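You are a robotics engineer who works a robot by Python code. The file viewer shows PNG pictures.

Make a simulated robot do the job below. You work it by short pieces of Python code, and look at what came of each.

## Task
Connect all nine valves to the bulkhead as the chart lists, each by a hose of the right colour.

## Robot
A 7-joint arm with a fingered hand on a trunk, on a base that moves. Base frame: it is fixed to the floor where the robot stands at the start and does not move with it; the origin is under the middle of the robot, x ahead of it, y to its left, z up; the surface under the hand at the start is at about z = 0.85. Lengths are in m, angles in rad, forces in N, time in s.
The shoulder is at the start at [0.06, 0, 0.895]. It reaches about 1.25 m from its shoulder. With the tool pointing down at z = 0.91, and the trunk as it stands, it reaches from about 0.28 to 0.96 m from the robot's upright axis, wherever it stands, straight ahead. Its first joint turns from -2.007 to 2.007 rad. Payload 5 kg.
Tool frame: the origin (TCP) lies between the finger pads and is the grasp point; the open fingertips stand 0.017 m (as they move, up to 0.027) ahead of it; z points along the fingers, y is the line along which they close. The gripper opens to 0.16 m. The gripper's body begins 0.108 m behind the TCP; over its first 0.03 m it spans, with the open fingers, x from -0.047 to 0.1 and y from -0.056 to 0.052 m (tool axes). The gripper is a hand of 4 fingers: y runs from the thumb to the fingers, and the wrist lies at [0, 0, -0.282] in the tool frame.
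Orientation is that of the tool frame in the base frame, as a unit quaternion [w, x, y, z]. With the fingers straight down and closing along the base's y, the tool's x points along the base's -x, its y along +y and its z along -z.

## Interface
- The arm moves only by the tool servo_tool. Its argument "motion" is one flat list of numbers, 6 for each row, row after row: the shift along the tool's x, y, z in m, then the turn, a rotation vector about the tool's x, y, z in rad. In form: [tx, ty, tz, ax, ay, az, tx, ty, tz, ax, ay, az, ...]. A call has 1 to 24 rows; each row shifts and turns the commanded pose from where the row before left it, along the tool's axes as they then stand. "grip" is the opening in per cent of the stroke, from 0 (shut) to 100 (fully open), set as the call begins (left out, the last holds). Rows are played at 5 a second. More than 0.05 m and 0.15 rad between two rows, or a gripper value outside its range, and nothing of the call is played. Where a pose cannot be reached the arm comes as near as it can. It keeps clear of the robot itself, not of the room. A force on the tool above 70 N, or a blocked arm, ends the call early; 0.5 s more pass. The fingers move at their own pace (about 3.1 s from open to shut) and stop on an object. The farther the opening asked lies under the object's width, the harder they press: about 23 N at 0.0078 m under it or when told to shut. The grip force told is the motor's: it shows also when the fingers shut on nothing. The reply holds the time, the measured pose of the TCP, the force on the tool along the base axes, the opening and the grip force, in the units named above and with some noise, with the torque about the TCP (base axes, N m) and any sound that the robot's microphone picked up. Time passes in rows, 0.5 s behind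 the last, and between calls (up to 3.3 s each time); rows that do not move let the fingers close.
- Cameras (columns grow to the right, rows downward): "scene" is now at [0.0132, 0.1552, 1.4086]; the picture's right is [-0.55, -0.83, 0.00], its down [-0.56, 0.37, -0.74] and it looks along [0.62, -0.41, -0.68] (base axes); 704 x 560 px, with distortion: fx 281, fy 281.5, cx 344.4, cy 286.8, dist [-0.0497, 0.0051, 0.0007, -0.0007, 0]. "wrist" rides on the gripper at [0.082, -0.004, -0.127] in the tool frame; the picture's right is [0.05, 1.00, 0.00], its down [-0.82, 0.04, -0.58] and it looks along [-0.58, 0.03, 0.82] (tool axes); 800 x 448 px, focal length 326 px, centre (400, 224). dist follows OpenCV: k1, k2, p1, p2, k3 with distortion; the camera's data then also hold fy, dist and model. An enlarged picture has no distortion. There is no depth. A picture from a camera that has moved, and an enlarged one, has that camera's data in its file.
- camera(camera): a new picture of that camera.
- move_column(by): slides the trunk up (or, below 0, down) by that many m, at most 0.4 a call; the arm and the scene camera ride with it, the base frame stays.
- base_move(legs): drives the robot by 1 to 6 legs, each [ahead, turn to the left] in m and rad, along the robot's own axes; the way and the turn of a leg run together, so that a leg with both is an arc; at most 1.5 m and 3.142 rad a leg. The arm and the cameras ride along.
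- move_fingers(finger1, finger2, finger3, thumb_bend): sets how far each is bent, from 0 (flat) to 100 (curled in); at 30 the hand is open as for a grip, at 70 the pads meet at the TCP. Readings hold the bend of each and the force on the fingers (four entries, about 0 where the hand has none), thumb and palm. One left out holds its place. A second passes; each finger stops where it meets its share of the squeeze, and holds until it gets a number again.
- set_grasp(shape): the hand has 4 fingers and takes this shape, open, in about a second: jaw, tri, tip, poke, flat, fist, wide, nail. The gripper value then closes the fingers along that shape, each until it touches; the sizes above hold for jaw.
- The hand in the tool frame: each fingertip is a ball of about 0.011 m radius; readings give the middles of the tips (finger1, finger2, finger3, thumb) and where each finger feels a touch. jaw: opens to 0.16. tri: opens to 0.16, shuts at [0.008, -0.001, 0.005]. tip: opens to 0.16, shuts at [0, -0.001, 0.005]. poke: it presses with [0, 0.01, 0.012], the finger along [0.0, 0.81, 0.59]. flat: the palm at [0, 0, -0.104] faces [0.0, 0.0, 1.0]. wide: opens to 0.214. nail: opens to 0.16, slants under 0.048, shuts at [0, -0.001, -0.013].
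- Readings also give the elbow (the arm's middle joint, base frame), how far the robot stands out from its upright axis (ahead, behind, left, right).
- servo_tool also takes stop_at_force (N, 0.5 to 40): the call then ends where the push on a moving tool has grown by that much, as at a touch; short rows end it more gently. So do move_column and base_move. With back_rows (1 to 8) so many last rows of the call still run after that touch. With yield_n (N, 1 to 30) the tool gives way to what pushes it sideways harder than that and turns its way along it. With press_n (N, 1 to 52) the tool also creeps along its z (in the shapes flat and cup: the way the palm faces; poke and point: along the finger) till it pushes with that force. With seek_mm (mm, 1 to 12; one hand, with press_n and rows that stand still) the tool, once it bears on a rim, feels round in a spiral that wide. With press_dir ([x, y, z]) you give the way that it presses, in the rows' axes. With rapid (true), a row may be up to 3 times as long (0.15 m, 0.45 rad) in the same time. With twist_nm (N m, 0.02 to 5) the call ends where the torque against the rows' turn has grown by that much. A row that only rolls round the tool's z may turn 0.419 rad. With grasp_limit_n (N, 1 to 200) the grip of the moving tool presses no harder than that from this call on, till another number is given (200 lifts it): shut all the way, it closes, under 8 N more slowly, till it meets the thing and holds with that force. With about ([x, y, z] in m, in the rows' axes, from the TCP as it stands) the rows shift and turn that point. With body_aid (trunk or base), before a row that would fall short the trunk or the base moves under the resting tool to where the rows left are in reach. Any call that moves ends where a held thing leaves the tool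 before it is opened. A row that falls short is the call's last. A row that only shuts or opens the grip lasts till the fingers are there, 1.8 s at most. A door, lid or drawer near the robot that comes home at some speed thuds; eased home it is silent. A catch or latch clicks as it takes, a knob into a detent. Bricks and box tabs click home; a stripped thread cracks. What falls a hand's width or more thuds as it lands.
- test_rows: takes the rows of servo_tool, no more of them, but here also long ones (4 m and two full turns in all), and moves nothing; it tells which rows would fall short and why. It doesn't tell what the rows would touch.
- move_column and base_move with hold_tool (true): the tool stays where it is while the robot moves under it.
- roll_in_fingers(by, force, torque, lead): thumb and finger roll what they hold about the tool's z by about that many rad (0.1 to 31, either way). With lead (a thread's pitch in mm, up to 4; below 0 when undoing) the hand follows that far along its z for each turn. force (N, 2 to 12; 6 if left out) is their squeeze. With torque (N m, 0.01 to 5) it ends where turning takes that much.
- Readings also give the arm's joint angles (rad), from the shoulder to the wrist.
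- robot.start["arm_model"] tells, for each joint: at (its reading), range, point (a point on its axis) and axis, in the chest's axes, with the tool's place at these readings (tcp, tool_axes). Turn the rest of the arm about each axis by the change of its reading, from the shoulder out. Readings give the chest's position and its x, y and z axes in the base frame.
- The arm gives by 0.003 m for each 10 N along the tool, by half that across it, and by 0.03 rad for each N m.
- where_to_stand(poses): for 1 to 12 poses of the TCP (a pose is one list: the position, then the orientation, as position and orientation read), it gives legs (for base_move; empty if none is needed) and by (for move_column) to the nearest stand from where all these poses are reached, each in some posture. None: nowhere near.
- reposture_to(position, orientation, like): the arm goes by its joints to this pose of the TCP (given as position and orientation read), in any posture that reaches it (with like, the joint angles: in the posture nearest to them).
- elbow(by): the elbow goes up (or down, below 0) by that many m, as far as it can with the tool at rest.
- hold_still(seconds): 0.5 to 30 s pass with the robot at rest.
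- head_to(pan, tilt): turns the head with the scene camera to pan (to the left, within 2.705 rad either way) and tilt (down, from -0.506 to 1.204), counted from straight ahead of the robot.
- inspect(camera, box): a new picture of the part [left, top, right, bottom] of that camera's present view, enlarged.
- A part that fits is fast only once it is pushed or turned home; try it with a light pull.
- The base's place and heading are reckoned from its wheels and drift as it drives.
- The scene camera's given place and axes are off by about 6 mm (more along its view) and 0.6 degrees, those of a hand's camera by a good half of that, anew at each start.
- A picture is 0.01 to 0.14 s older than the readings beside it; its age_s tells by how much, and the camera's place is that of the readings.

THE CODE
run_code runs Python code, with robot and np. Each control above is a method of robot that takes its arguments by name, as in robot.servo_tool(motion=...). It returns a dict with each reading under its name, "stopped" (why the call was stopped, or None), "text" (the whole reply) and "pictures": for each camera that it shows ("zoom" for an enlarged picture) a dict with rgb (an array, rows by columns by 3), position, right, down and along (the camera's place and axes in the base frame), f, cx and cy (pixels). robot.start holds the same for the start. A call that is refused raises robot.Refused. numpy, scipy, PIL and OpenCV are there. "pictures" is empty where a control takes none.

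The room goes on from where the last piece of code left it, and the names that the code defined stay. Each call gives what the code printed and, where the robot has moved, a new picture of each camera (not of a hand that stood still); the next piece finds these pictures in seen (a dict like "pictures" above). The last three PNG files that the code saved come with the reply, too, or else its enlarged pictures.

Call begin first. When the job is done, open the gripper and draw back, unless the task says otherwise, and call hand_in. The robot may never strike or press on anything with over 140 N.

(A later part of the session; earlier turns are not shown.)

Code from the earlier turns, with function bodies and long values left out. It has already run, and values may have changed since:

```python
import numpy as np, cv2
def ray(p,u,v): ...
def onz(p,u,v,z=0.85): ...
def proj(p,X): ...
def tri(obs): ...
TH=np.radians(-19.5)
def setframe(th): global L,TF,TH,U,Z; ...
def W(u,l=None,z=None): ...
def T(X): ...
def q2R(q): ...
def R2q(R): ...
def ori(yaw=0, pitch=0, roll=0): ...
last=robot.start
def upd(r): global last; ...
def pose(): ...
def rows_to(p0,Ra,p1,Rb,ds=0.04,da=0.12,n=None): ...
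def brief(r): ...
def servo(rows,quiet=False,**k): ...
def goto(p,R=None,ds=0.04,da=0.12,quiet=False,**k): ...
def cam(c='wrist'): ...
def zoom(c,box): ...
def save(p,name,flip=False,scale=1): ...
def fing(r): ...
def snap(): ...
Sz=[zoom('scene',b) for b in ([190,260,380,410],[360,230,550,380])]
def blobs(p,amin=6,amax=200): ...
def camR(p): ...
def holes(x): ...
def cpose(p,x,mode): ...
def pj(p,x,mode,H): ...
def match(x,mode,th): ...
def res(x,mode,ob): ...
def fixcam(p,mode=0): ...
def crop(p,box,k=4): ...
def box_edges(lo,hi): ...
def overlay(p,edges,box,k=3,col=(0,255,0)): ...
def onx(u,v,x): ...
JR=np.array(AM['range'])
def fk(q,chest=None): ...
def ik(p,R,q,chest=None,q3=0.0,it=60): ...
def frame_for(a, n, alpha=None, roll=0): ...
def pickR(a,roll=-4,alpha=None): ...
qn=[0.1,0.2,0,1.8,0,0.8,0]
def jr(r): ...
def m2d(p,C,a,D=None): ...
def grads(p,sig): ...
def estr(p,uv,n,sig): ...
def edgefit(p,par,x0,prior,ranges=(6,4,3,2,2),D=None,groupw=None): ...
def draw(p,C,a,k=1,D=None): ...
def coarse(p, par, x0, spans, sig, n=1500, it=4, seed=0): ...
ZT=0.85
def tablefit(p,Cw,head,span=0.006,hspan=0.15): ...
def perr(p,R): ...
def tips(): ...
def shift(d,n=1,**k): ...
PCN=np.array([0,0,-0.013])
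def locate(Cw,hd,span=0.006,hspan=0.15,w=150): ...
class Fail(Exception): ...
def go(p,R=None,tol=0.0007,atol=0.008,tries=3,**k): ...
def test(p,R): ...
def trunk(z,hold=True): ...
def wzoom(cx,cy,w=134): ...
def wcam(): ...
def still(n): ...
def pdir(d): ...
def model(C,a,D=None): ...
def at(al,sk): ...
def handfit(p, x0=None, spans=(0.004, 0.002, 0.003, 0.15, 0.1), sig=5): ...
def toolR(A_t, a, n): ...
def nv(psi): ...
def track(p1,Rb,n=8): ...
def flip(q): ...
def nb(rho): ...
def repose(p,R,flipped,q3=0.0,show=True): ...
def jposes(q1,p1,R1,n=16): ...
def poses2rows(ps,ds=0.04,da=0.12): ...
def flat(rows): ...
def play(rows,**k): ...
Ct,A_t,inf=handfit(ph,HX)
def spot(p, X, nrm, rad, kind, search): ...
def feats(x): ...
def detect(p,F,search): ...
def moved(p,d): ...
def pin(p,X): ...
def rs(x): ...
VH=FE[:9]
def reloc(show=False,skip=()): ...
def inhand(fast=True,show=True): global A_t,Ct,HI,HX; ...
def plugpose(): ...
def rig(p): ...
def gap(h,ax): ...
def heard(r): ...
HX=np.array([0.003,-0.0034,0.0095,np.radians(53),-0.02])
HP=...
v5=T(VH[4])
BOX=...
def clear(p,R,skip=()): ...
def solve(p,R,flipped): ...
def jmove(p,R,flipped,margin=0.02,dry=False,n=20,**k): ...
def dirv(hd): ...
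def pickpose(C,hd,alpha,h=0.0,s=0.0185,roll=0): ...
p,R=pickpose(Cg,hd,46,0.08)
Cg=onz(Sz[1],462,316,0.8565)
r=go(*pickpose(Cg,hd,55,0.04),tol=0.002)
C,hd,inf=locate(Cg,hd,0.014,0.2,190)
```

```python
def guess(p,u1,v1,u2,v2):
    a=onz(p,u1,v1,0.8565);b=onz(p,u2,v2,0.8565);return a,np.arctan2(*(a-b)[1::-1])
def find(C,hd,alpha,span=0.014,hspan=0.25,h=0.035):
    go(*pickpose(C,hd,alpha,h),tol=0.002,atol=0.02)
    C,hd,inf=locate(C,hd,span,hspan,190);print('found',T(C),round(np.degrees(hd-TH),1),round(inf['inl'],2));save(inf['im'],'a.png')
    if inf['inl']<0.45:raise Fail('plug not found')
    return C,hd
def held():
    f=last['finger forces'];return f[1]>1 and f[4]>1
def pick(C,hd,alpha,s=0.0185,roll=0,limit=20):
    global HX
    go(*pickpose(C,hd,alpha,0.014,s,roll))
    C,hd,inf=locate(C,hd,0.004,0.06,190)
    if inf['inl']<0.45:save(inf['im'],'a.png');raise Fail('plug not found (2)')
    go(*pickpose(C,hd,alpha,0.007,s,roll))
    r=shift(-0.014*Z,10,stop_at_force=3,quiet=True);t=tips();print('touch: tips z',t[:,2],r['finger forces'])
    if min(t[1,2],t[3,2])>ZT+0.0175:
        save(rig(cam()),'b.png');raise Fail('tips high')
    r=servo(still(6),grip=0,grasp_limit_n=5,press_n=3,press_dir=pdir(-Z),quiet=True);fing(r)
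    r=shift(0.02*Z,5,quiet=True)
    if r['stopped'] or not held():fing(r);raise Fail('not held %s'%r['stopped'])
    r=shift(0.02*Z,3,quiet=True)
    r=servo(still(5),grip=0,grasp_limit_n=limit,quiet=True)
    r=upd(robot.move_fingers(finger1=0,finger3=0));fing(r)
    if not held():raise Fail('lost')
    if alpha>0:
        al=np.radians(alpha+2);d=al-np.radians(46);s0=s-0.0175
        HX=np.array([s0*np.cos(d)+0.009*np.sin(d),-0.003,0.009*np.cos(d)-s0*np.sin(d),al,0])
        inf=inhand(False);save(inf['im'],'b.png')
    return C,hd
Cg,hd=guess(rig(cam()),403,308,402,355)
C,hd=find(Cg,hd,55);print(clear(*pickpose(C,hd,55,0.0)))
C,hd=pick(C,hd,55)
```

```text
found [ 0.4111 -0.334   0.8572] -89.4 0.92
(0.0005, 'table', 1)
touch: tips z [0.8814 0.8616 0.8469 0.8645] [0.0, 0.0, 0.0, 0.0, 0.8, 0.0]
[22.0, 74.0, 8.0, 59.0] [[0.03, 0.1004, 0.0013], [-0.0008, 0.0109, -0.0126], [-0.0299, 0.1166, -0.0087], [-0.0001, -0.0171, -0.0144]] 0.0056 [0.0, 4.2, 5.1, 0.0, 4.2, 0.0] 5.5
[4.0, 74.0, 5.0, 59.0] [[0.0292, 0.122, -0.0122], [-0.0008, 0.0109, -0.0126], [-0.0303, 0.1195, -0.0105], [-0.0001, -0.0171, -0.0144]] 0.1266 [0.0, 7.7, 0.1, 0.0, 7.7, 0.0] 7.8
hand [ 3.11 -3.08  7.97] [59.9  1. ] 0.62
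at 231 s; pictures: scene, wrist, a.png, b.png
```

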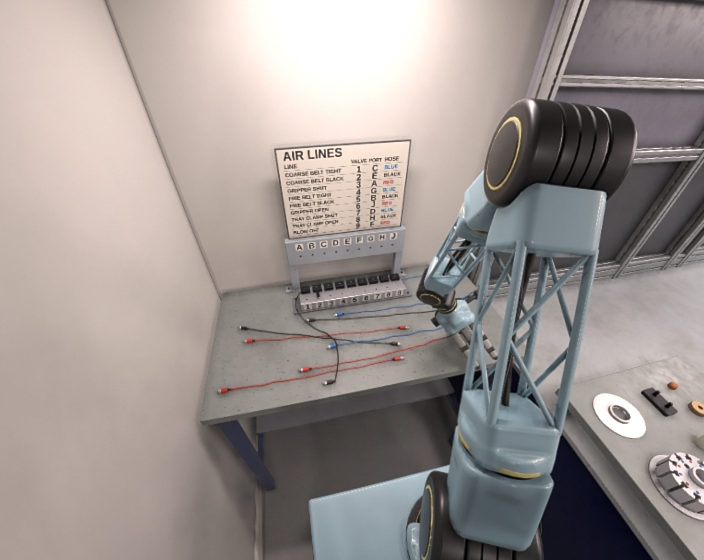

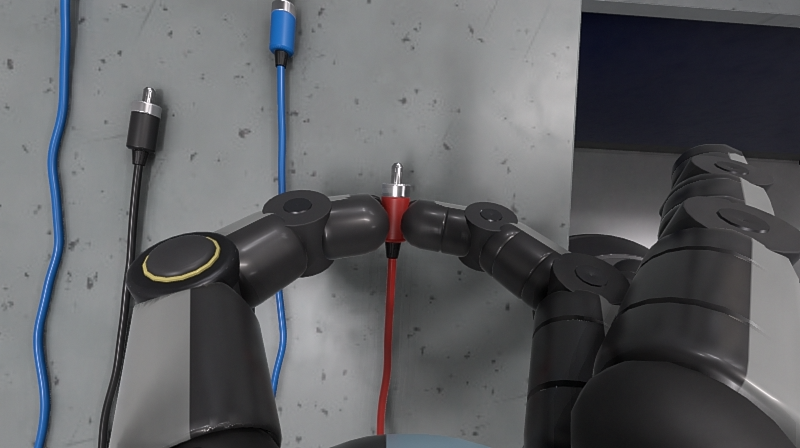

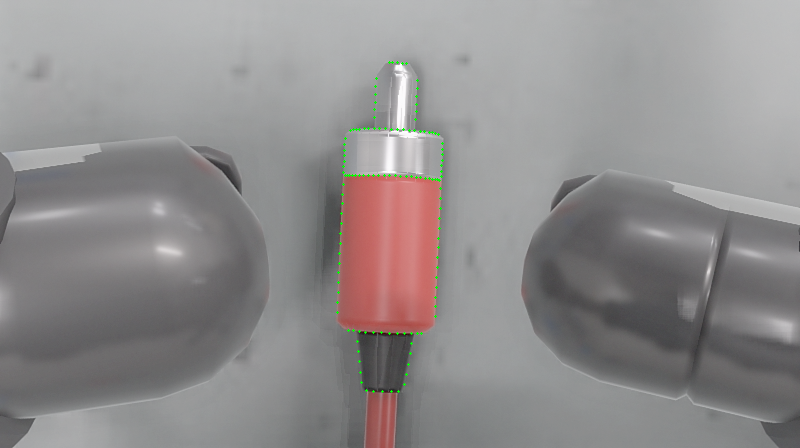

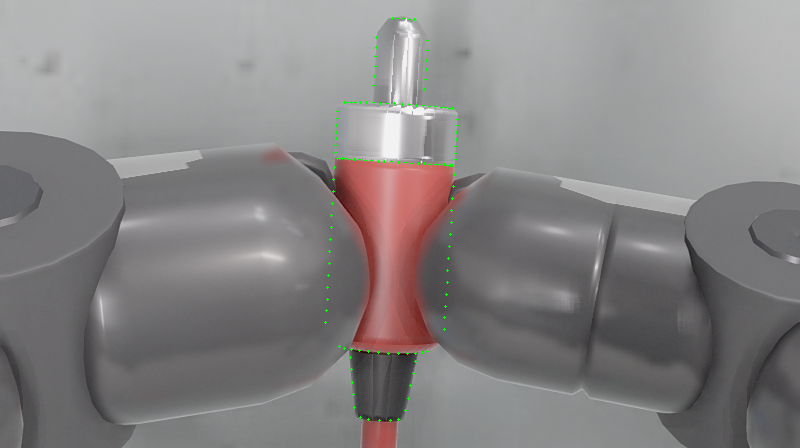

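```python
r=shift(W(0.03,0,0.08),4)
r=upd(robot.move_column(by=0.28));brief(r);fing(r)
r=upd(robot.head_to(pan=-0.2,tilt=0.85))
sa=zoom('scene',[220,200,520,420]);save(sa,'a.png')
```

```text
t 232.2 T [ 0.4385 -0.321   0.9702] F [-1.   0.5  0.1] M [0.03 0.01 0.  ] w 0.1281 gf 7.7 stop None
t 236.4 T [ 0.4379 -0.3214  1.2505] F [ 0.3 -0.5 -0.3] M [-0.03  0.03  0.02] w 0.1282 gf 7.5 stop None
[3.0, 74.0, 4.0, 59.0] [[0.0302, 0.123, -0.0126], [-0.0008, 0.0109, -0.0126], [-0.0294, 0.1208, -0.0118], [-0.0001, -0.0171, -0.0144]] 0.1282 [0.1, 7.7, 0.0, 0.0, 7.8, 0.0] 7.5
at 238 s; pictures: scene, wrist, a.png
```

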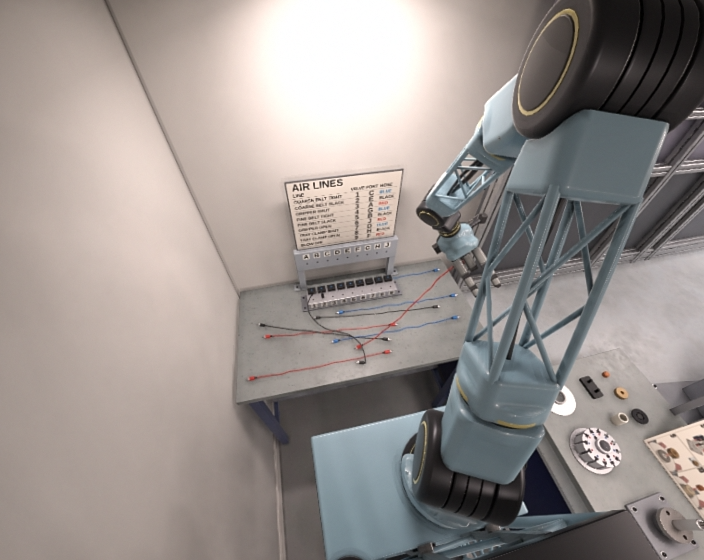

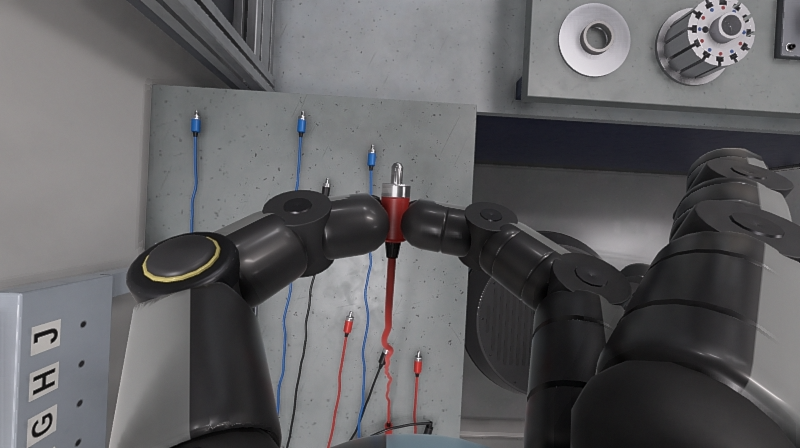

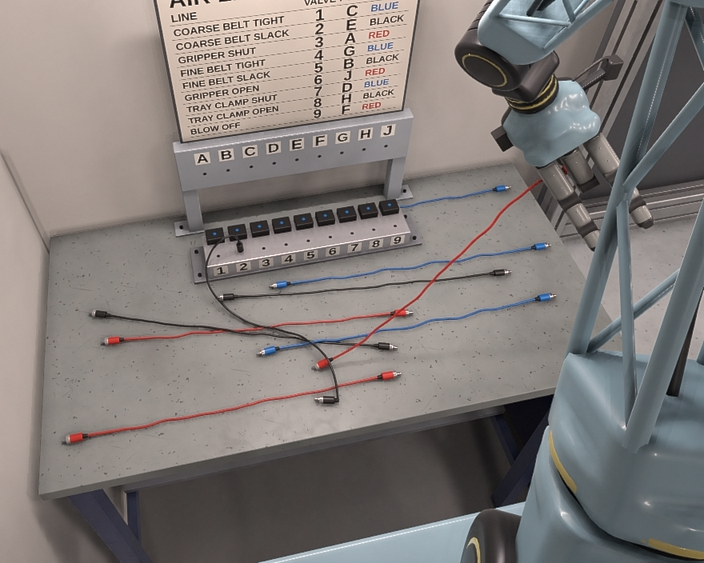

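```python
r=upd(robot.move_column(by=0.17));brief(r);fing(r);jr(r)
sa=zoom('scene',[230,210,500,420]);save(sa,'a.png')
```

```text
t 240.5 T [ 0.438  -0.3222  1.421 ] F [-0.9 -0.1  0.2] M [ 0.01 -0.03  0.01] w 0.1282 gf 7.3 stop None
[3.0, 74.0, 4.0, 59.0] [[0.0302, 0.123, -0.0126], [-0.0008, 0.0109, -0.0126], [-0.0294, 0.1208, -0.0118], [-0.0001, -0.0165, -0.0132]] 0.1282 [0.0, 7.5, 0.0, 0.1, 7.7, 0.0] 7.3
  q [ 0.48  0.39  0.21  2.11 -1.07  0.78 -2.6 ] []
at 241 s; pictures: scene, wrist, a.png
```

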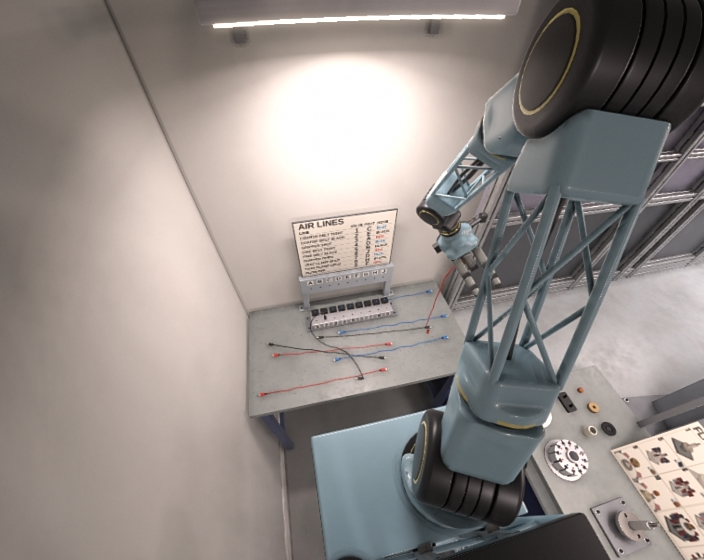

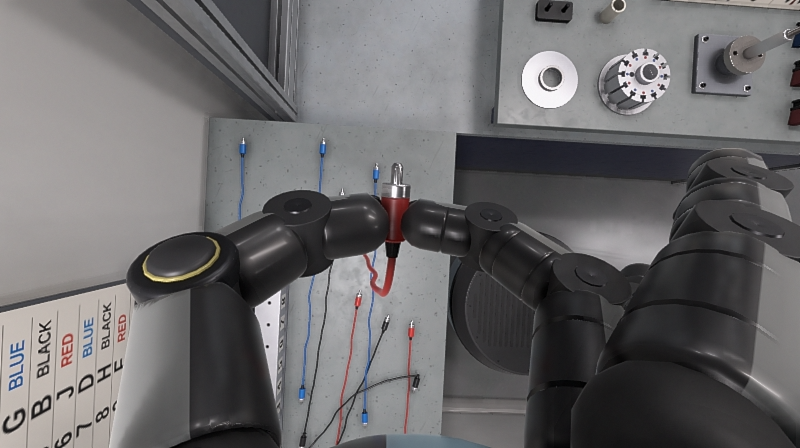

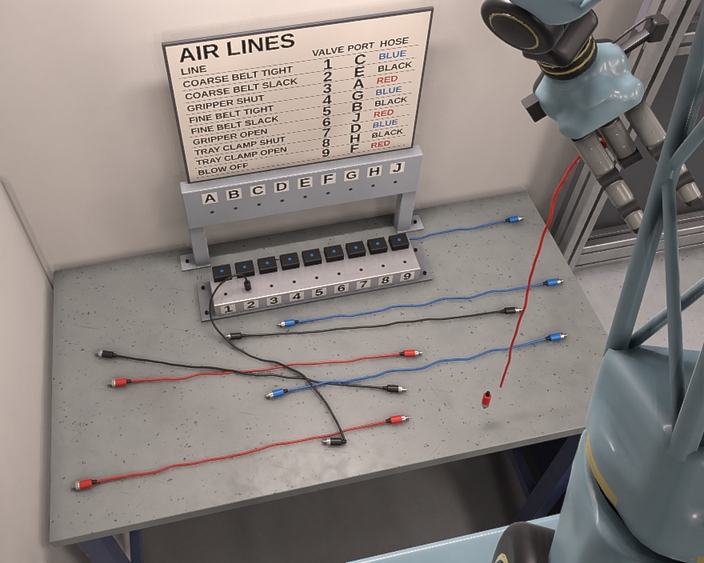

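```python
r=upd(robot.hold_still(seconds=2));print(heard(r))
sa=zoom('scene',[370,290,470,380]);save(sa,'a.png')
r=upd(robot.hold_still(seconds=2))
sb=zoom('scene',[370,290,470,380]);save(sb,'b.png')
```

```text
[]
at 252 s; pictures: scene, wrist, a.png, b.png
```

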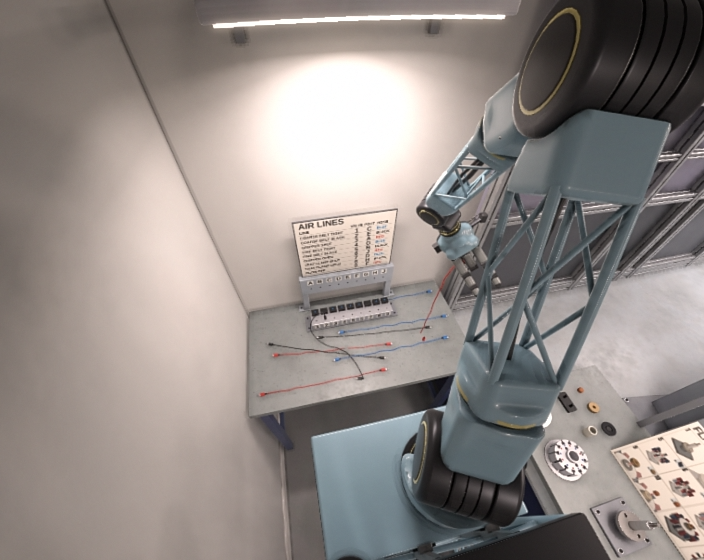

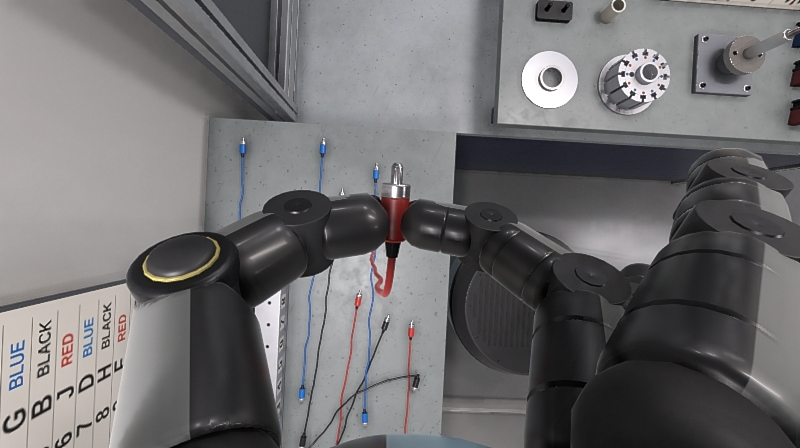

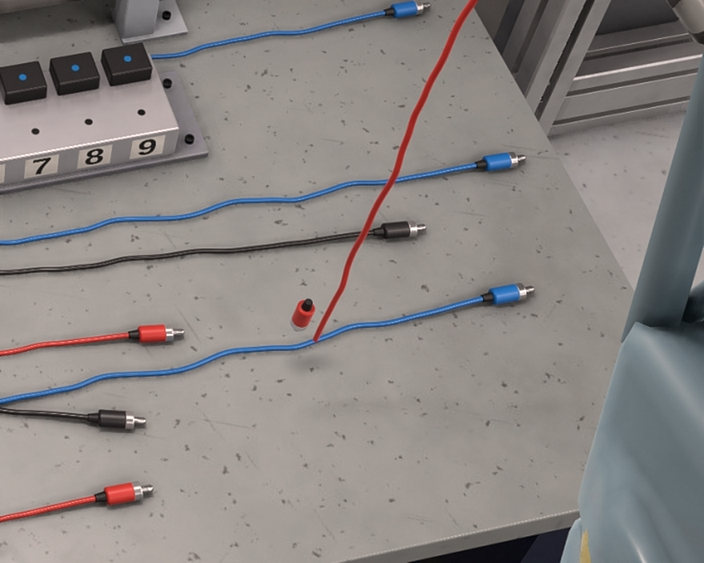

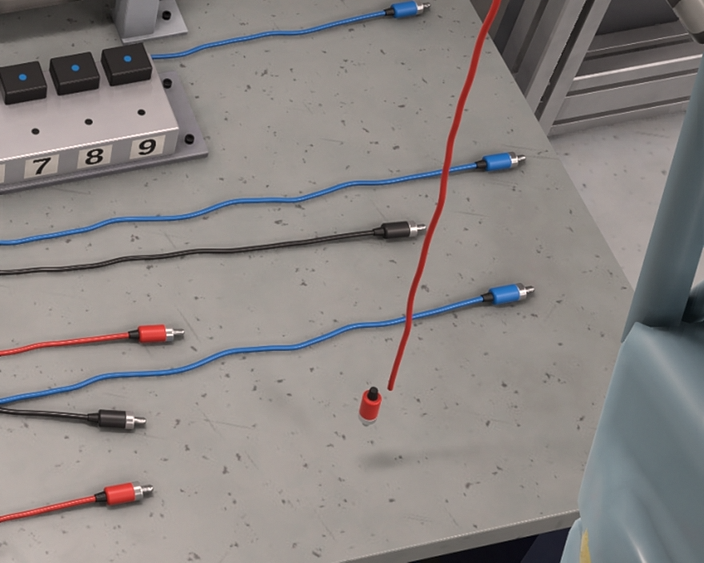

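```python
r=upd(robot.move_column(by=-0.09));r=upd(robot.hold_still(seconds=2))
sa=zoom('scene',[350,280,470,390]);save(sa,'a.png')
inhand();Rv=toolR(A_t,-Z,nv(22))
jmove(W(0.50,-0.20,1.42),Rv,True,dry=True);print(last['chest position'])
```

```text
hand [ 3.37 -3.17  8.59] [63.3  1. ] 0.72
[ 0.7   0.29  0.    2.33 -1.39 -0.93 -1.01] (0.2685, 'chart', 3) 20
[ 0.437 -0.322  1.331]
[ 0.474 -0.319  1.315]
[ 0.502 -0.302  1.316]
[ 0.518 -0.273  1.335]
[ 0.518 -0.237  1.37 ]
[ 0.5  -0.2   1.42]
[-0.1301, 0.0477, 1.4586]
at 261 s; pictures: scene, wrist, a.png
```

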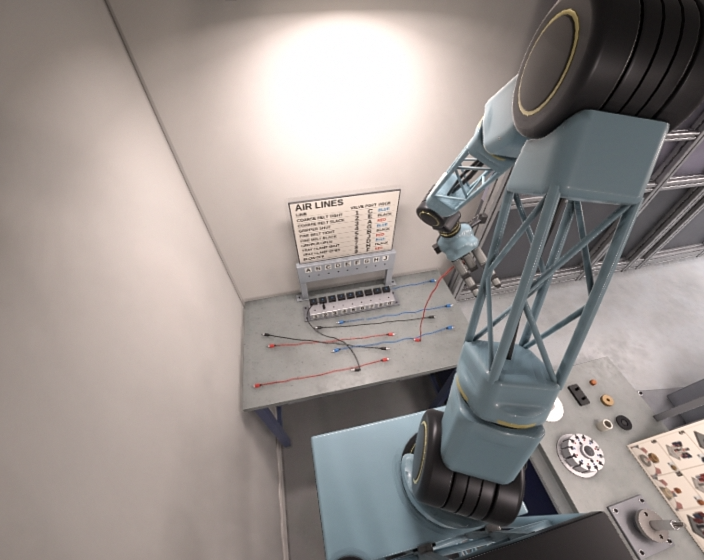

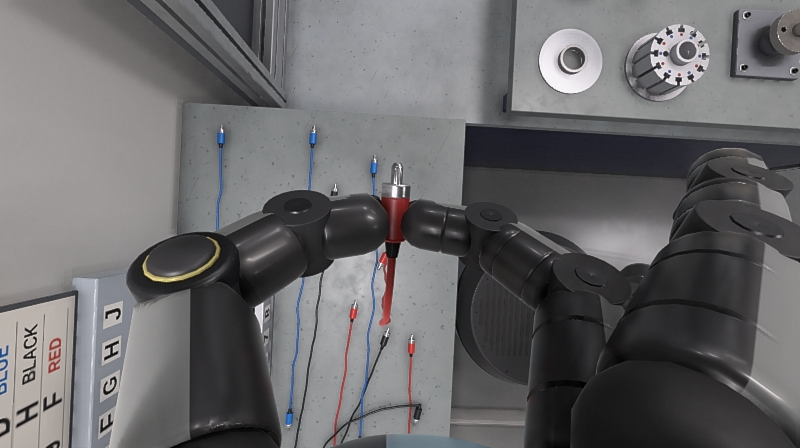

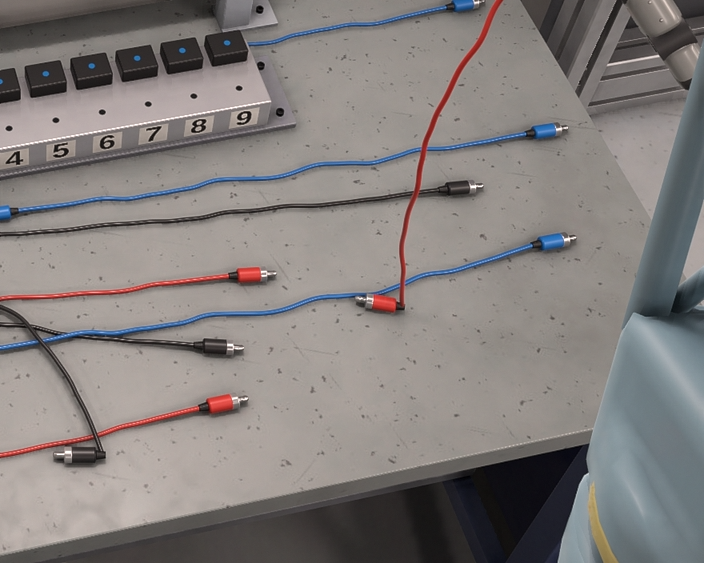

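```python
r=jmove(W(0.50,-0.20,1.43),Rv,True);jr(r)
r=goto(W(0.48,0.22,1.43),Rv,ds=0.025);jr(r)
sa=zoom('scene',[230,220,470,420]);save(sa,'a.png')
r=upd(robot.move_column(by=-0.17));brief(r)
sb=zoom('scene',[210,220,450,420]);save(sb,'b.png')
```

```text
q [ 1.28  0.33  0.65  2.32 -1.46 -0.73 -1.01] []
t 273.1 T [0.4899 0.0099 1.4317] F [-0.  -0.4 -0.7] M [ 0.    0.02 -0.02] w 0.1282 gf 7.2 stop None
  q [ 1.    0.16  0.8   2.56 -0.8  -0.66 -1.31] ['out of reach, approached as far as the arm can: row 9 (row 9: joint 4 at its end (1 is at the shoulder); short by 0.011 m and 0.0 rad)']
t 276.9 T [0.4916 0.009  1.2624] F [ 0.  -0.4  0.1] M [-0.03 -0.    0.04] w 0.1282 gf 8.0 stop None
at 278 s; pictures: scene, wrist, a.png, b.png
```

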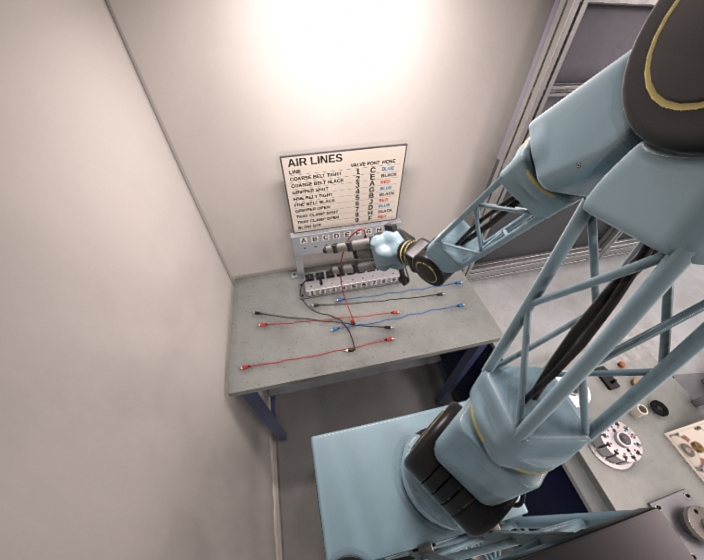

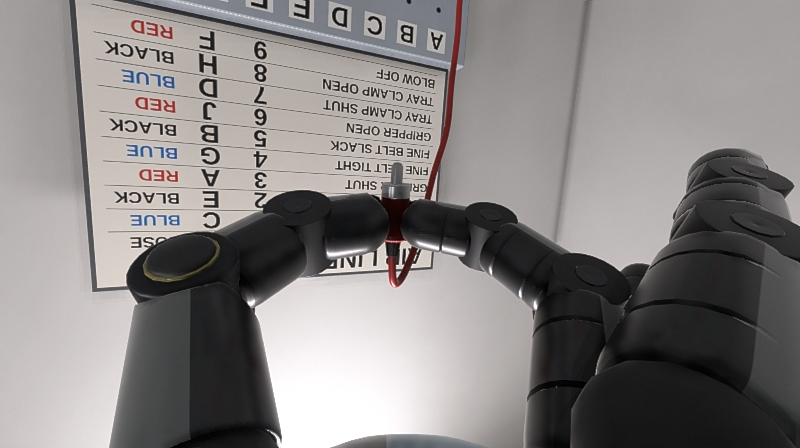

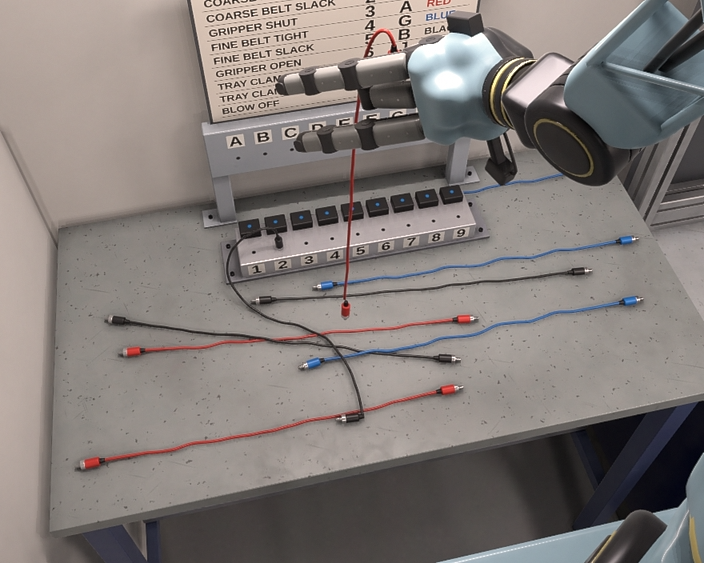

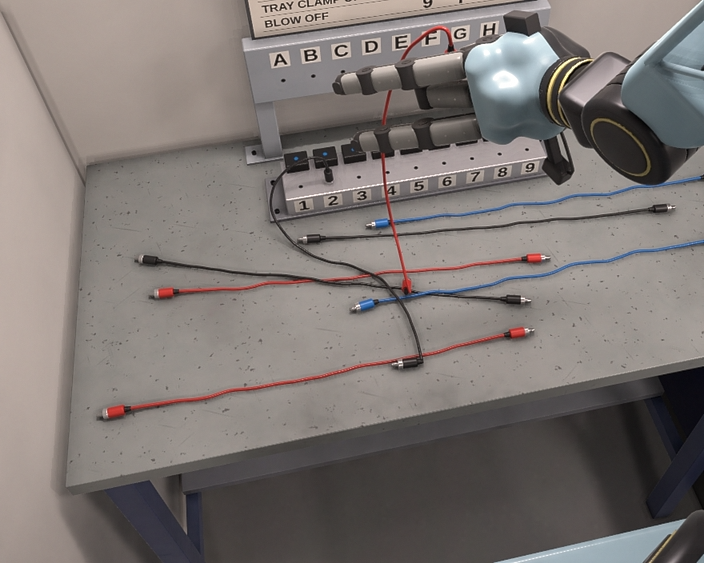

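```python
def goto(p,R=None,ds=0.04,da=0.12,quiet=False,**k):
    p0,Ra=pose()
    if R is None:R=Ra
    rows=rows_to(p0,Ra,np.array(p),R,ds,da)
    while rows:
        r=servo(rows[:24],quiet=quiet,**k);rows=rows[24:]
        if r['stopped'] or 'out of reach' in r['text']:break
    return r
r=upd(robot.move_column(by=0.17))
inhand();R70=toolR(A_t,-Z,nv(70))
r=jmove(W(0.45,0.25,1.43),R70,True,n=24);jr(r)
r=upd(robot.move_column(by=-0.20));brief(r)
sb=zoom('scene',[210,220,450,420]);save(sb,'b.png')
```

```text
hand [ 3.68 -3.13  8.32] [68.6  0.9] 0.67
  q [ 0.83  0.48  0.97  2.37 -1.51 -0.7  -1.13] []
t 293.6 T [0.4521 0.249  1.2307] F [ 0.  -0.6 -0.3] M [-0.01 -0.04 -0.02] w 0.1282 gf 8.1 stop None
at 294 s; pictures: scene, wrist, b.png
```

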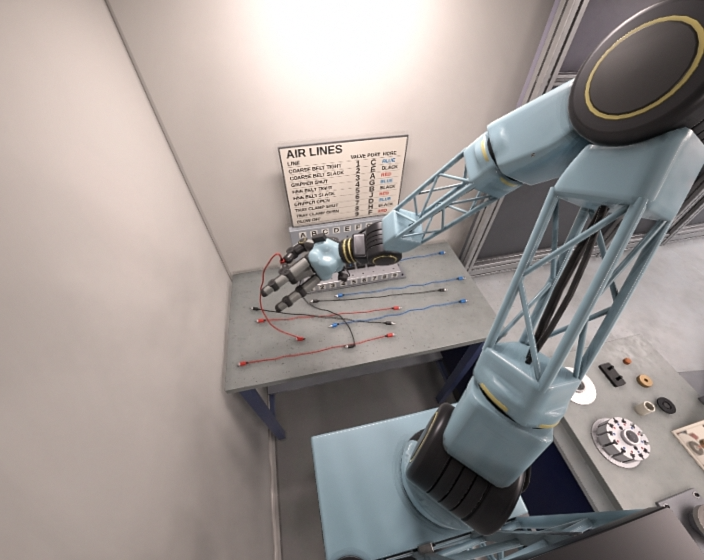

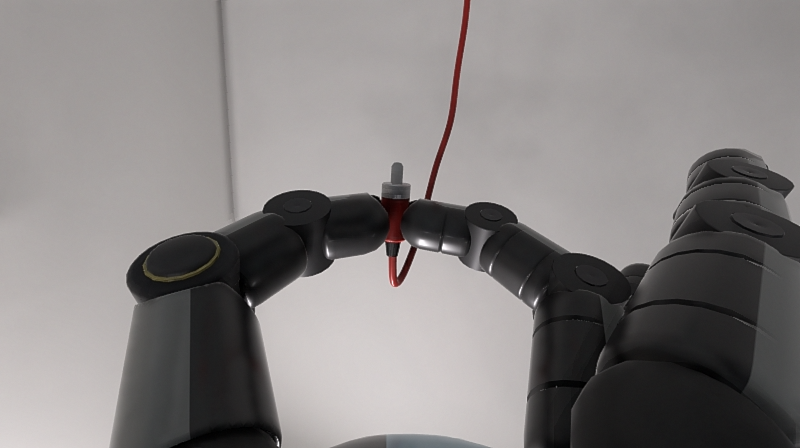

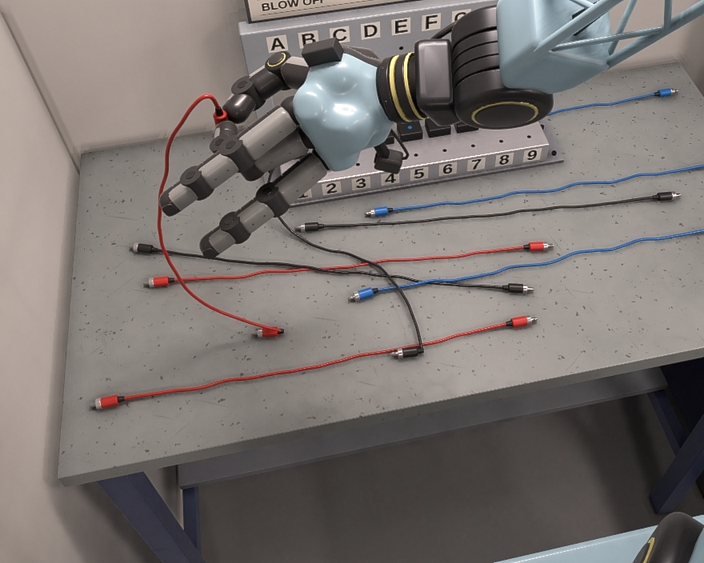

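```python
def vR(psi=22,amax=58):
    al=min(HX[3],np.radians(amax));return toolR(at(al,HX[4]),-Z,nv(psi))
def tipt():return Ct+0.009*A_t
inhand()
Rv=vR()
r=jmove(W(0.58,0.13,1.18),Rv,True);jr(r)
r=upd(robot.move_column(by=1.1-last['chest position'][2]));brief(r)
r=go(VH[2]+W(-0.02,0,0.06)-Rv@tipt(),Rv,tol=0.003,atol=0.02)
r=go(VH[2]+0.022*Z-Rv@tipt(),Rv,tol=0.002,atol=0.02);jr(r)
inhand();F,Rr,pf=reloc(True);print(clear(*pose()));save(HI['im'],'a.png')
```

```text
hand [ 3.67 -3.14  8.36] [68.5  0.9] 0.75
  q [ 0.35  0.35  0.5   2.37 -0.25 -0.52 -1.64] []
t 301.8 T [0.5809 0.1305 1.0184] F [ 0.6 -0.2 -0.4] M [ 0.01  0.01 -0.03] w 0.1282 gf 7.5 stop None
  q [ 0.37  0.64  0.45  2.13 -0.33 -0.53 -1.74] []
hand [ 3.67 -3.14  8.2 ] [69.1  1. ] 0.69
reloc [0, 1, 3, 4, 9, 10, 11, 12, 14, 19, 20, 21, 22, 23] rms 0.43 d [ 2.5  0.1 -1.1] [-0.58  0.15 -0.14] sd [0.09 0.16 0.17]
(0.0242, 'sol', 3)
at 307 s; pictures: scene, wrist, a.png
```

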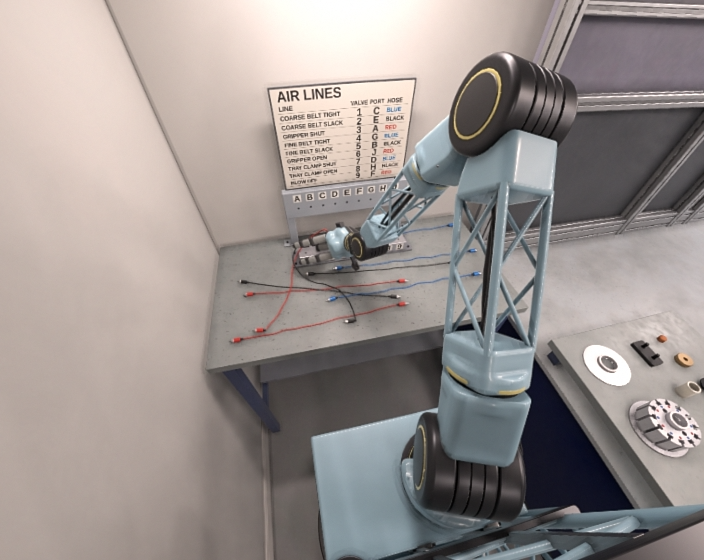

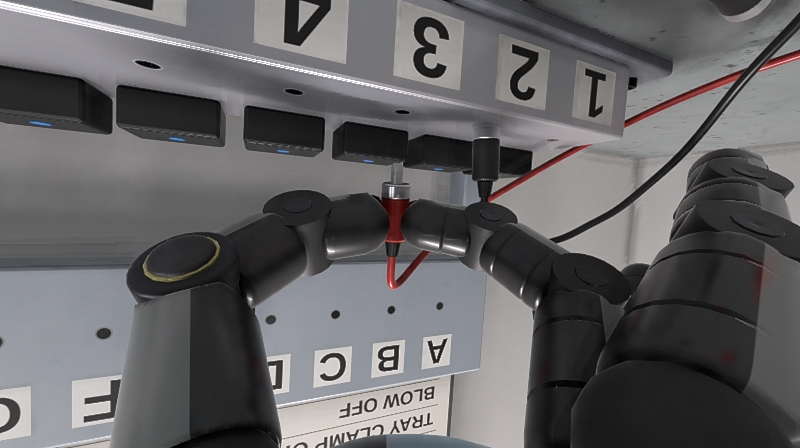

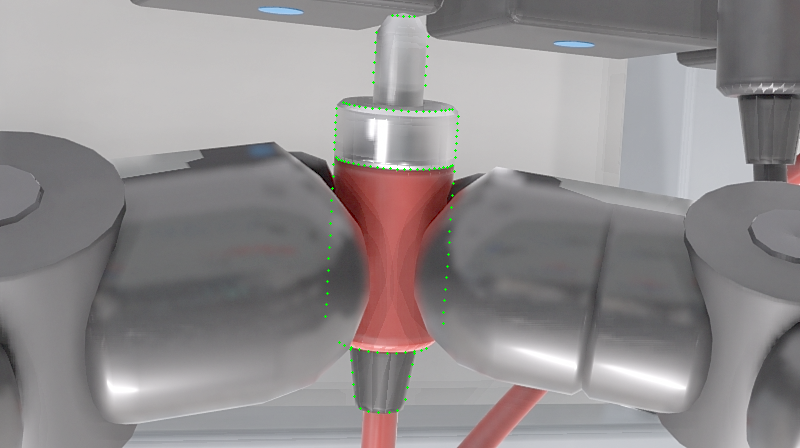

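```python
FILLED={1}
def axis(j,Rr):return Rr@(-Z if j<9 else U)
def state(j,show=True):
    inhand(show=False);F,Rr,pf=reloc(False,skip=FILLED|{j});c,a=plugpose();ax=axis(j,Rr);e=F[j]-(c+0.009*a);h=e@ax;lat=e-h*ax
    tilt=np.degrees(np.arccos(np.clip(a@ax,-1,1)))
    if show:print('  tip height %.1f lat %s tilt %.1f alpha %.1f inl %.2f'%(h*1000,(T(lat)*1000).round(1),tilt,np.degrees(HX[3]),HI['inl']))
    return dict(F=F,h=h,lat=lat,ax=ax,a=a,c=c,tilt=tilt,hole=F[j])
def align(j,hs=(0.008,0.004,0.002)):
    st=state(j)
    for h in hs:
        shift(st['lat']+(st['h']-h)*st['ax'],2,quiet=True);st=state(j)
    for i in range(3):
        if np.linalg.norm(st['lat'])<0.0007:break
        shift(0.7*st['lat']+(st['h']-hs[-1])*st['ax']*0.5,2,quiet=True);st=state(j)
    return st
st=align(2)
r=shift(st['lat']*0.5+(st['h']+0.006)*st['ax'],9,stop_at_force=3);print(heard(r))
c,a=plugpose();print('depth',-(st['hole']-(c+0.009*a))@st['ax']*1000)
st=state(2);save(wzoom(397,195,170),'a.png',True,2)
```

```text
tip height 21.7 lat [-1.1  0.2  0. ] tilt 10.6 alpha 69.3 inl 0.72
  tip height 7.7 lat [ 0.5  0.6 -0. ] tilt 11.1 alpha 69.7 inl 0.71
  tip height 3.5 lat [-0.8  0.5  0. ] tilt 10.9 alpha 69.6 inl 0.72
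  tip height 1.6 lat [-1.6  0.   0. ] tilt 10.2 alpha 69.0 inl 0.75
  tip height 1.5 lat [-1.2 -0.2  0. ] tilt 9.8 alpha 68.7 inl 0.76
  tip height 1.5 lat [ 0.1 -0.8  0. ] tilt 9.7 alpha 68.4 inl 0.76
  tip height 2.2 lat [ 1.   0.6 -0. ] tilt 10.5 alpha 69.2 inl 0.71
t 328.0 T [0.6817 0.0918 0.9127] F [-0.9  0.1 -1.3] M [ 0.02  0.02 -0.01] w 0.1282 gf 7.8 stop stopped in row 7: the force on the tool changed by as much as was asked; the commanded pose now lies on the row's line, as far along as the tool got
[]
depth 3.4490186570340637
  tip height -1.5 lat [-0.3 -0.4  0. ] tilt 8.6 alpha 67.2 inl 0.71
at 329 s; pictures: scene, wrist, a.png
```

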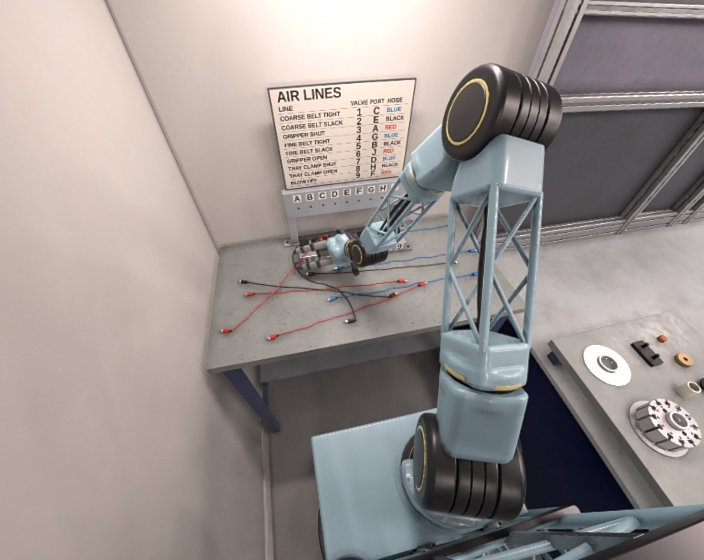

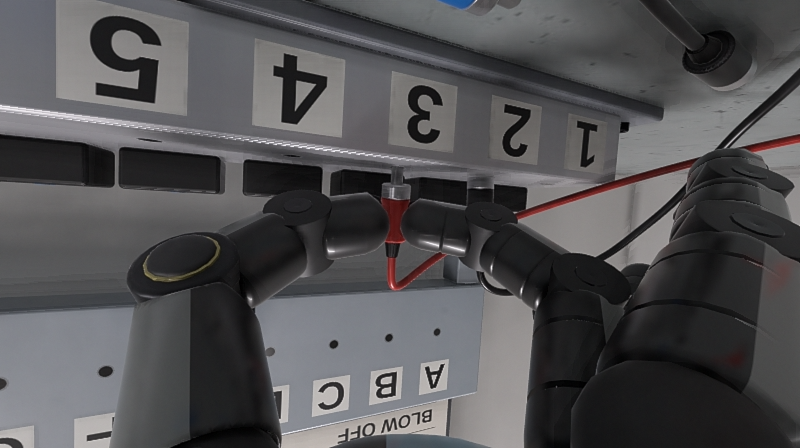

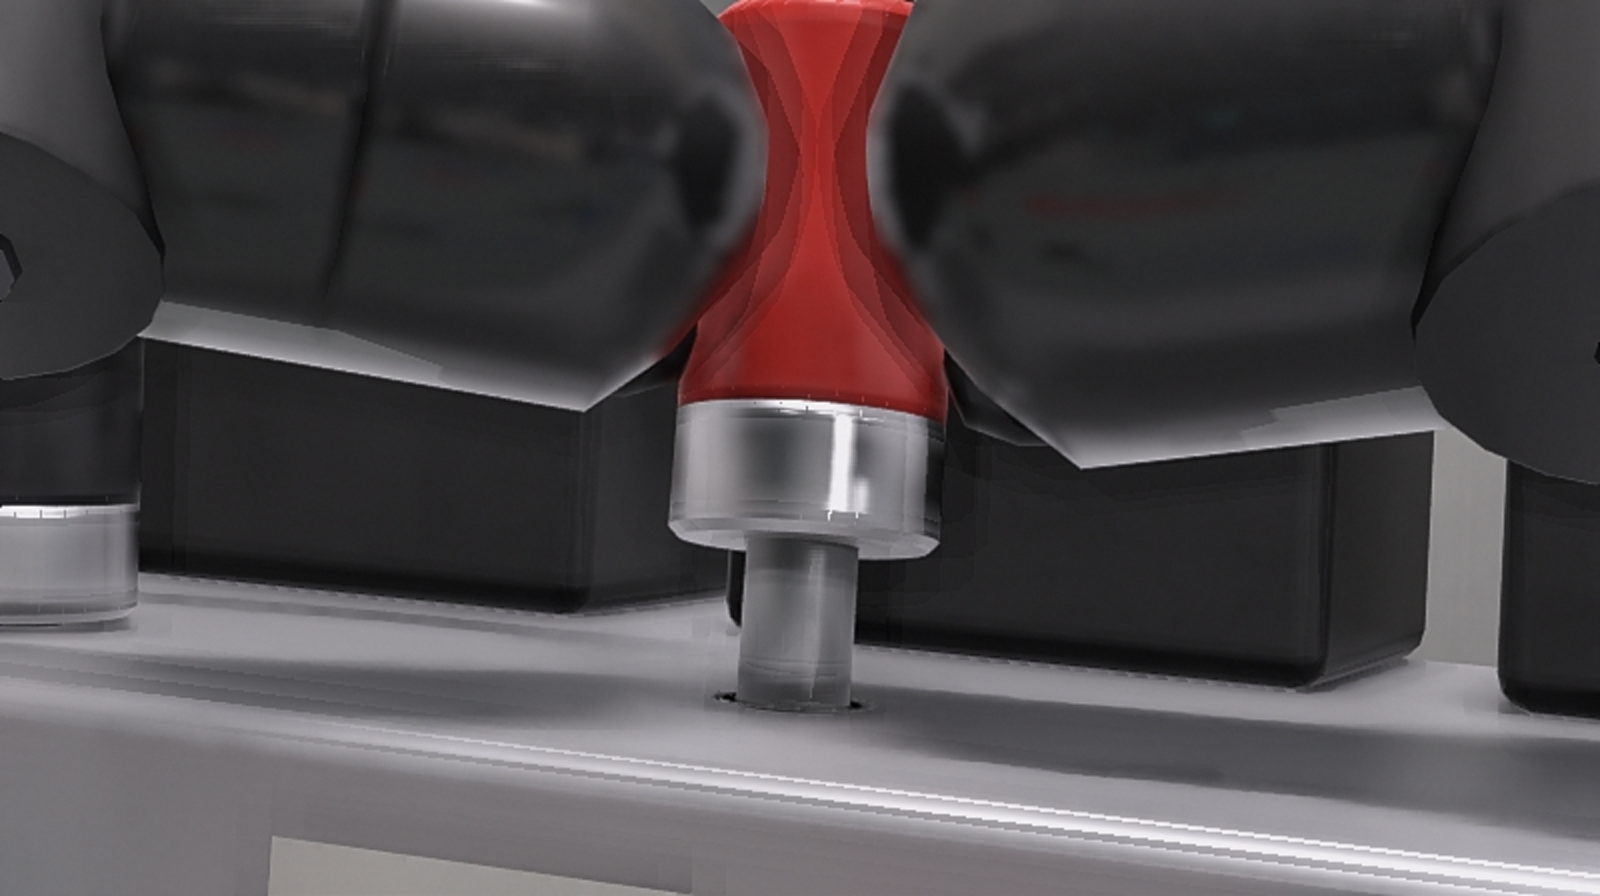

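```python
def straighten(j,st):
    for i in range(3):
        off=st['a']-st['ax']*(st['a']@st['ax'])
        if st['tilt']<2.5 and st['h']<-0.0028:break
        r=shift(0.028*off+0.0012*st['ax'],4,quiet=True);st=state(j)
        print('   F',T(r['ft_force']).round(1),heard(r))
    return st
st=straighten(2,st)
r=servo(still(6),press_n=4,press_dir=pdir(st['ax']));st=state(2);save(wzoom(397,195,170),'a.png',True,2)
```

```text
tip height -2.0 lat [ 0.1 -0.1 -0. ] tilt 0.7 alpha 58.3 inl 0.73
   F [0.5 0.8 2.4] []
  tip height -2.0 lat [-0.6 -0.3  0. ] tilt 2.0 alpha 56.9 inl 0.73
   F [0.1 0.1 4. ] []
  tip height -2.6 lat [-0.4 -0.6  0. ] tilt 1.0 alpha 59.7 inl 0.77
   F [ 0.  -0.1  2.7] []
t 334.9 T [0.6784 0.0896 0.9116] F [-0.   0.1  3.8] M [-0.05  0.01 -0.05] w 0.1282 gf 8.1 stop None
  tip height -2.6 lat [-0.4 -0.6  0. ] tilt 1.0 alpha 59.7 inl 0.77
at 335 s; pictures: scene, wrist, a.png
```

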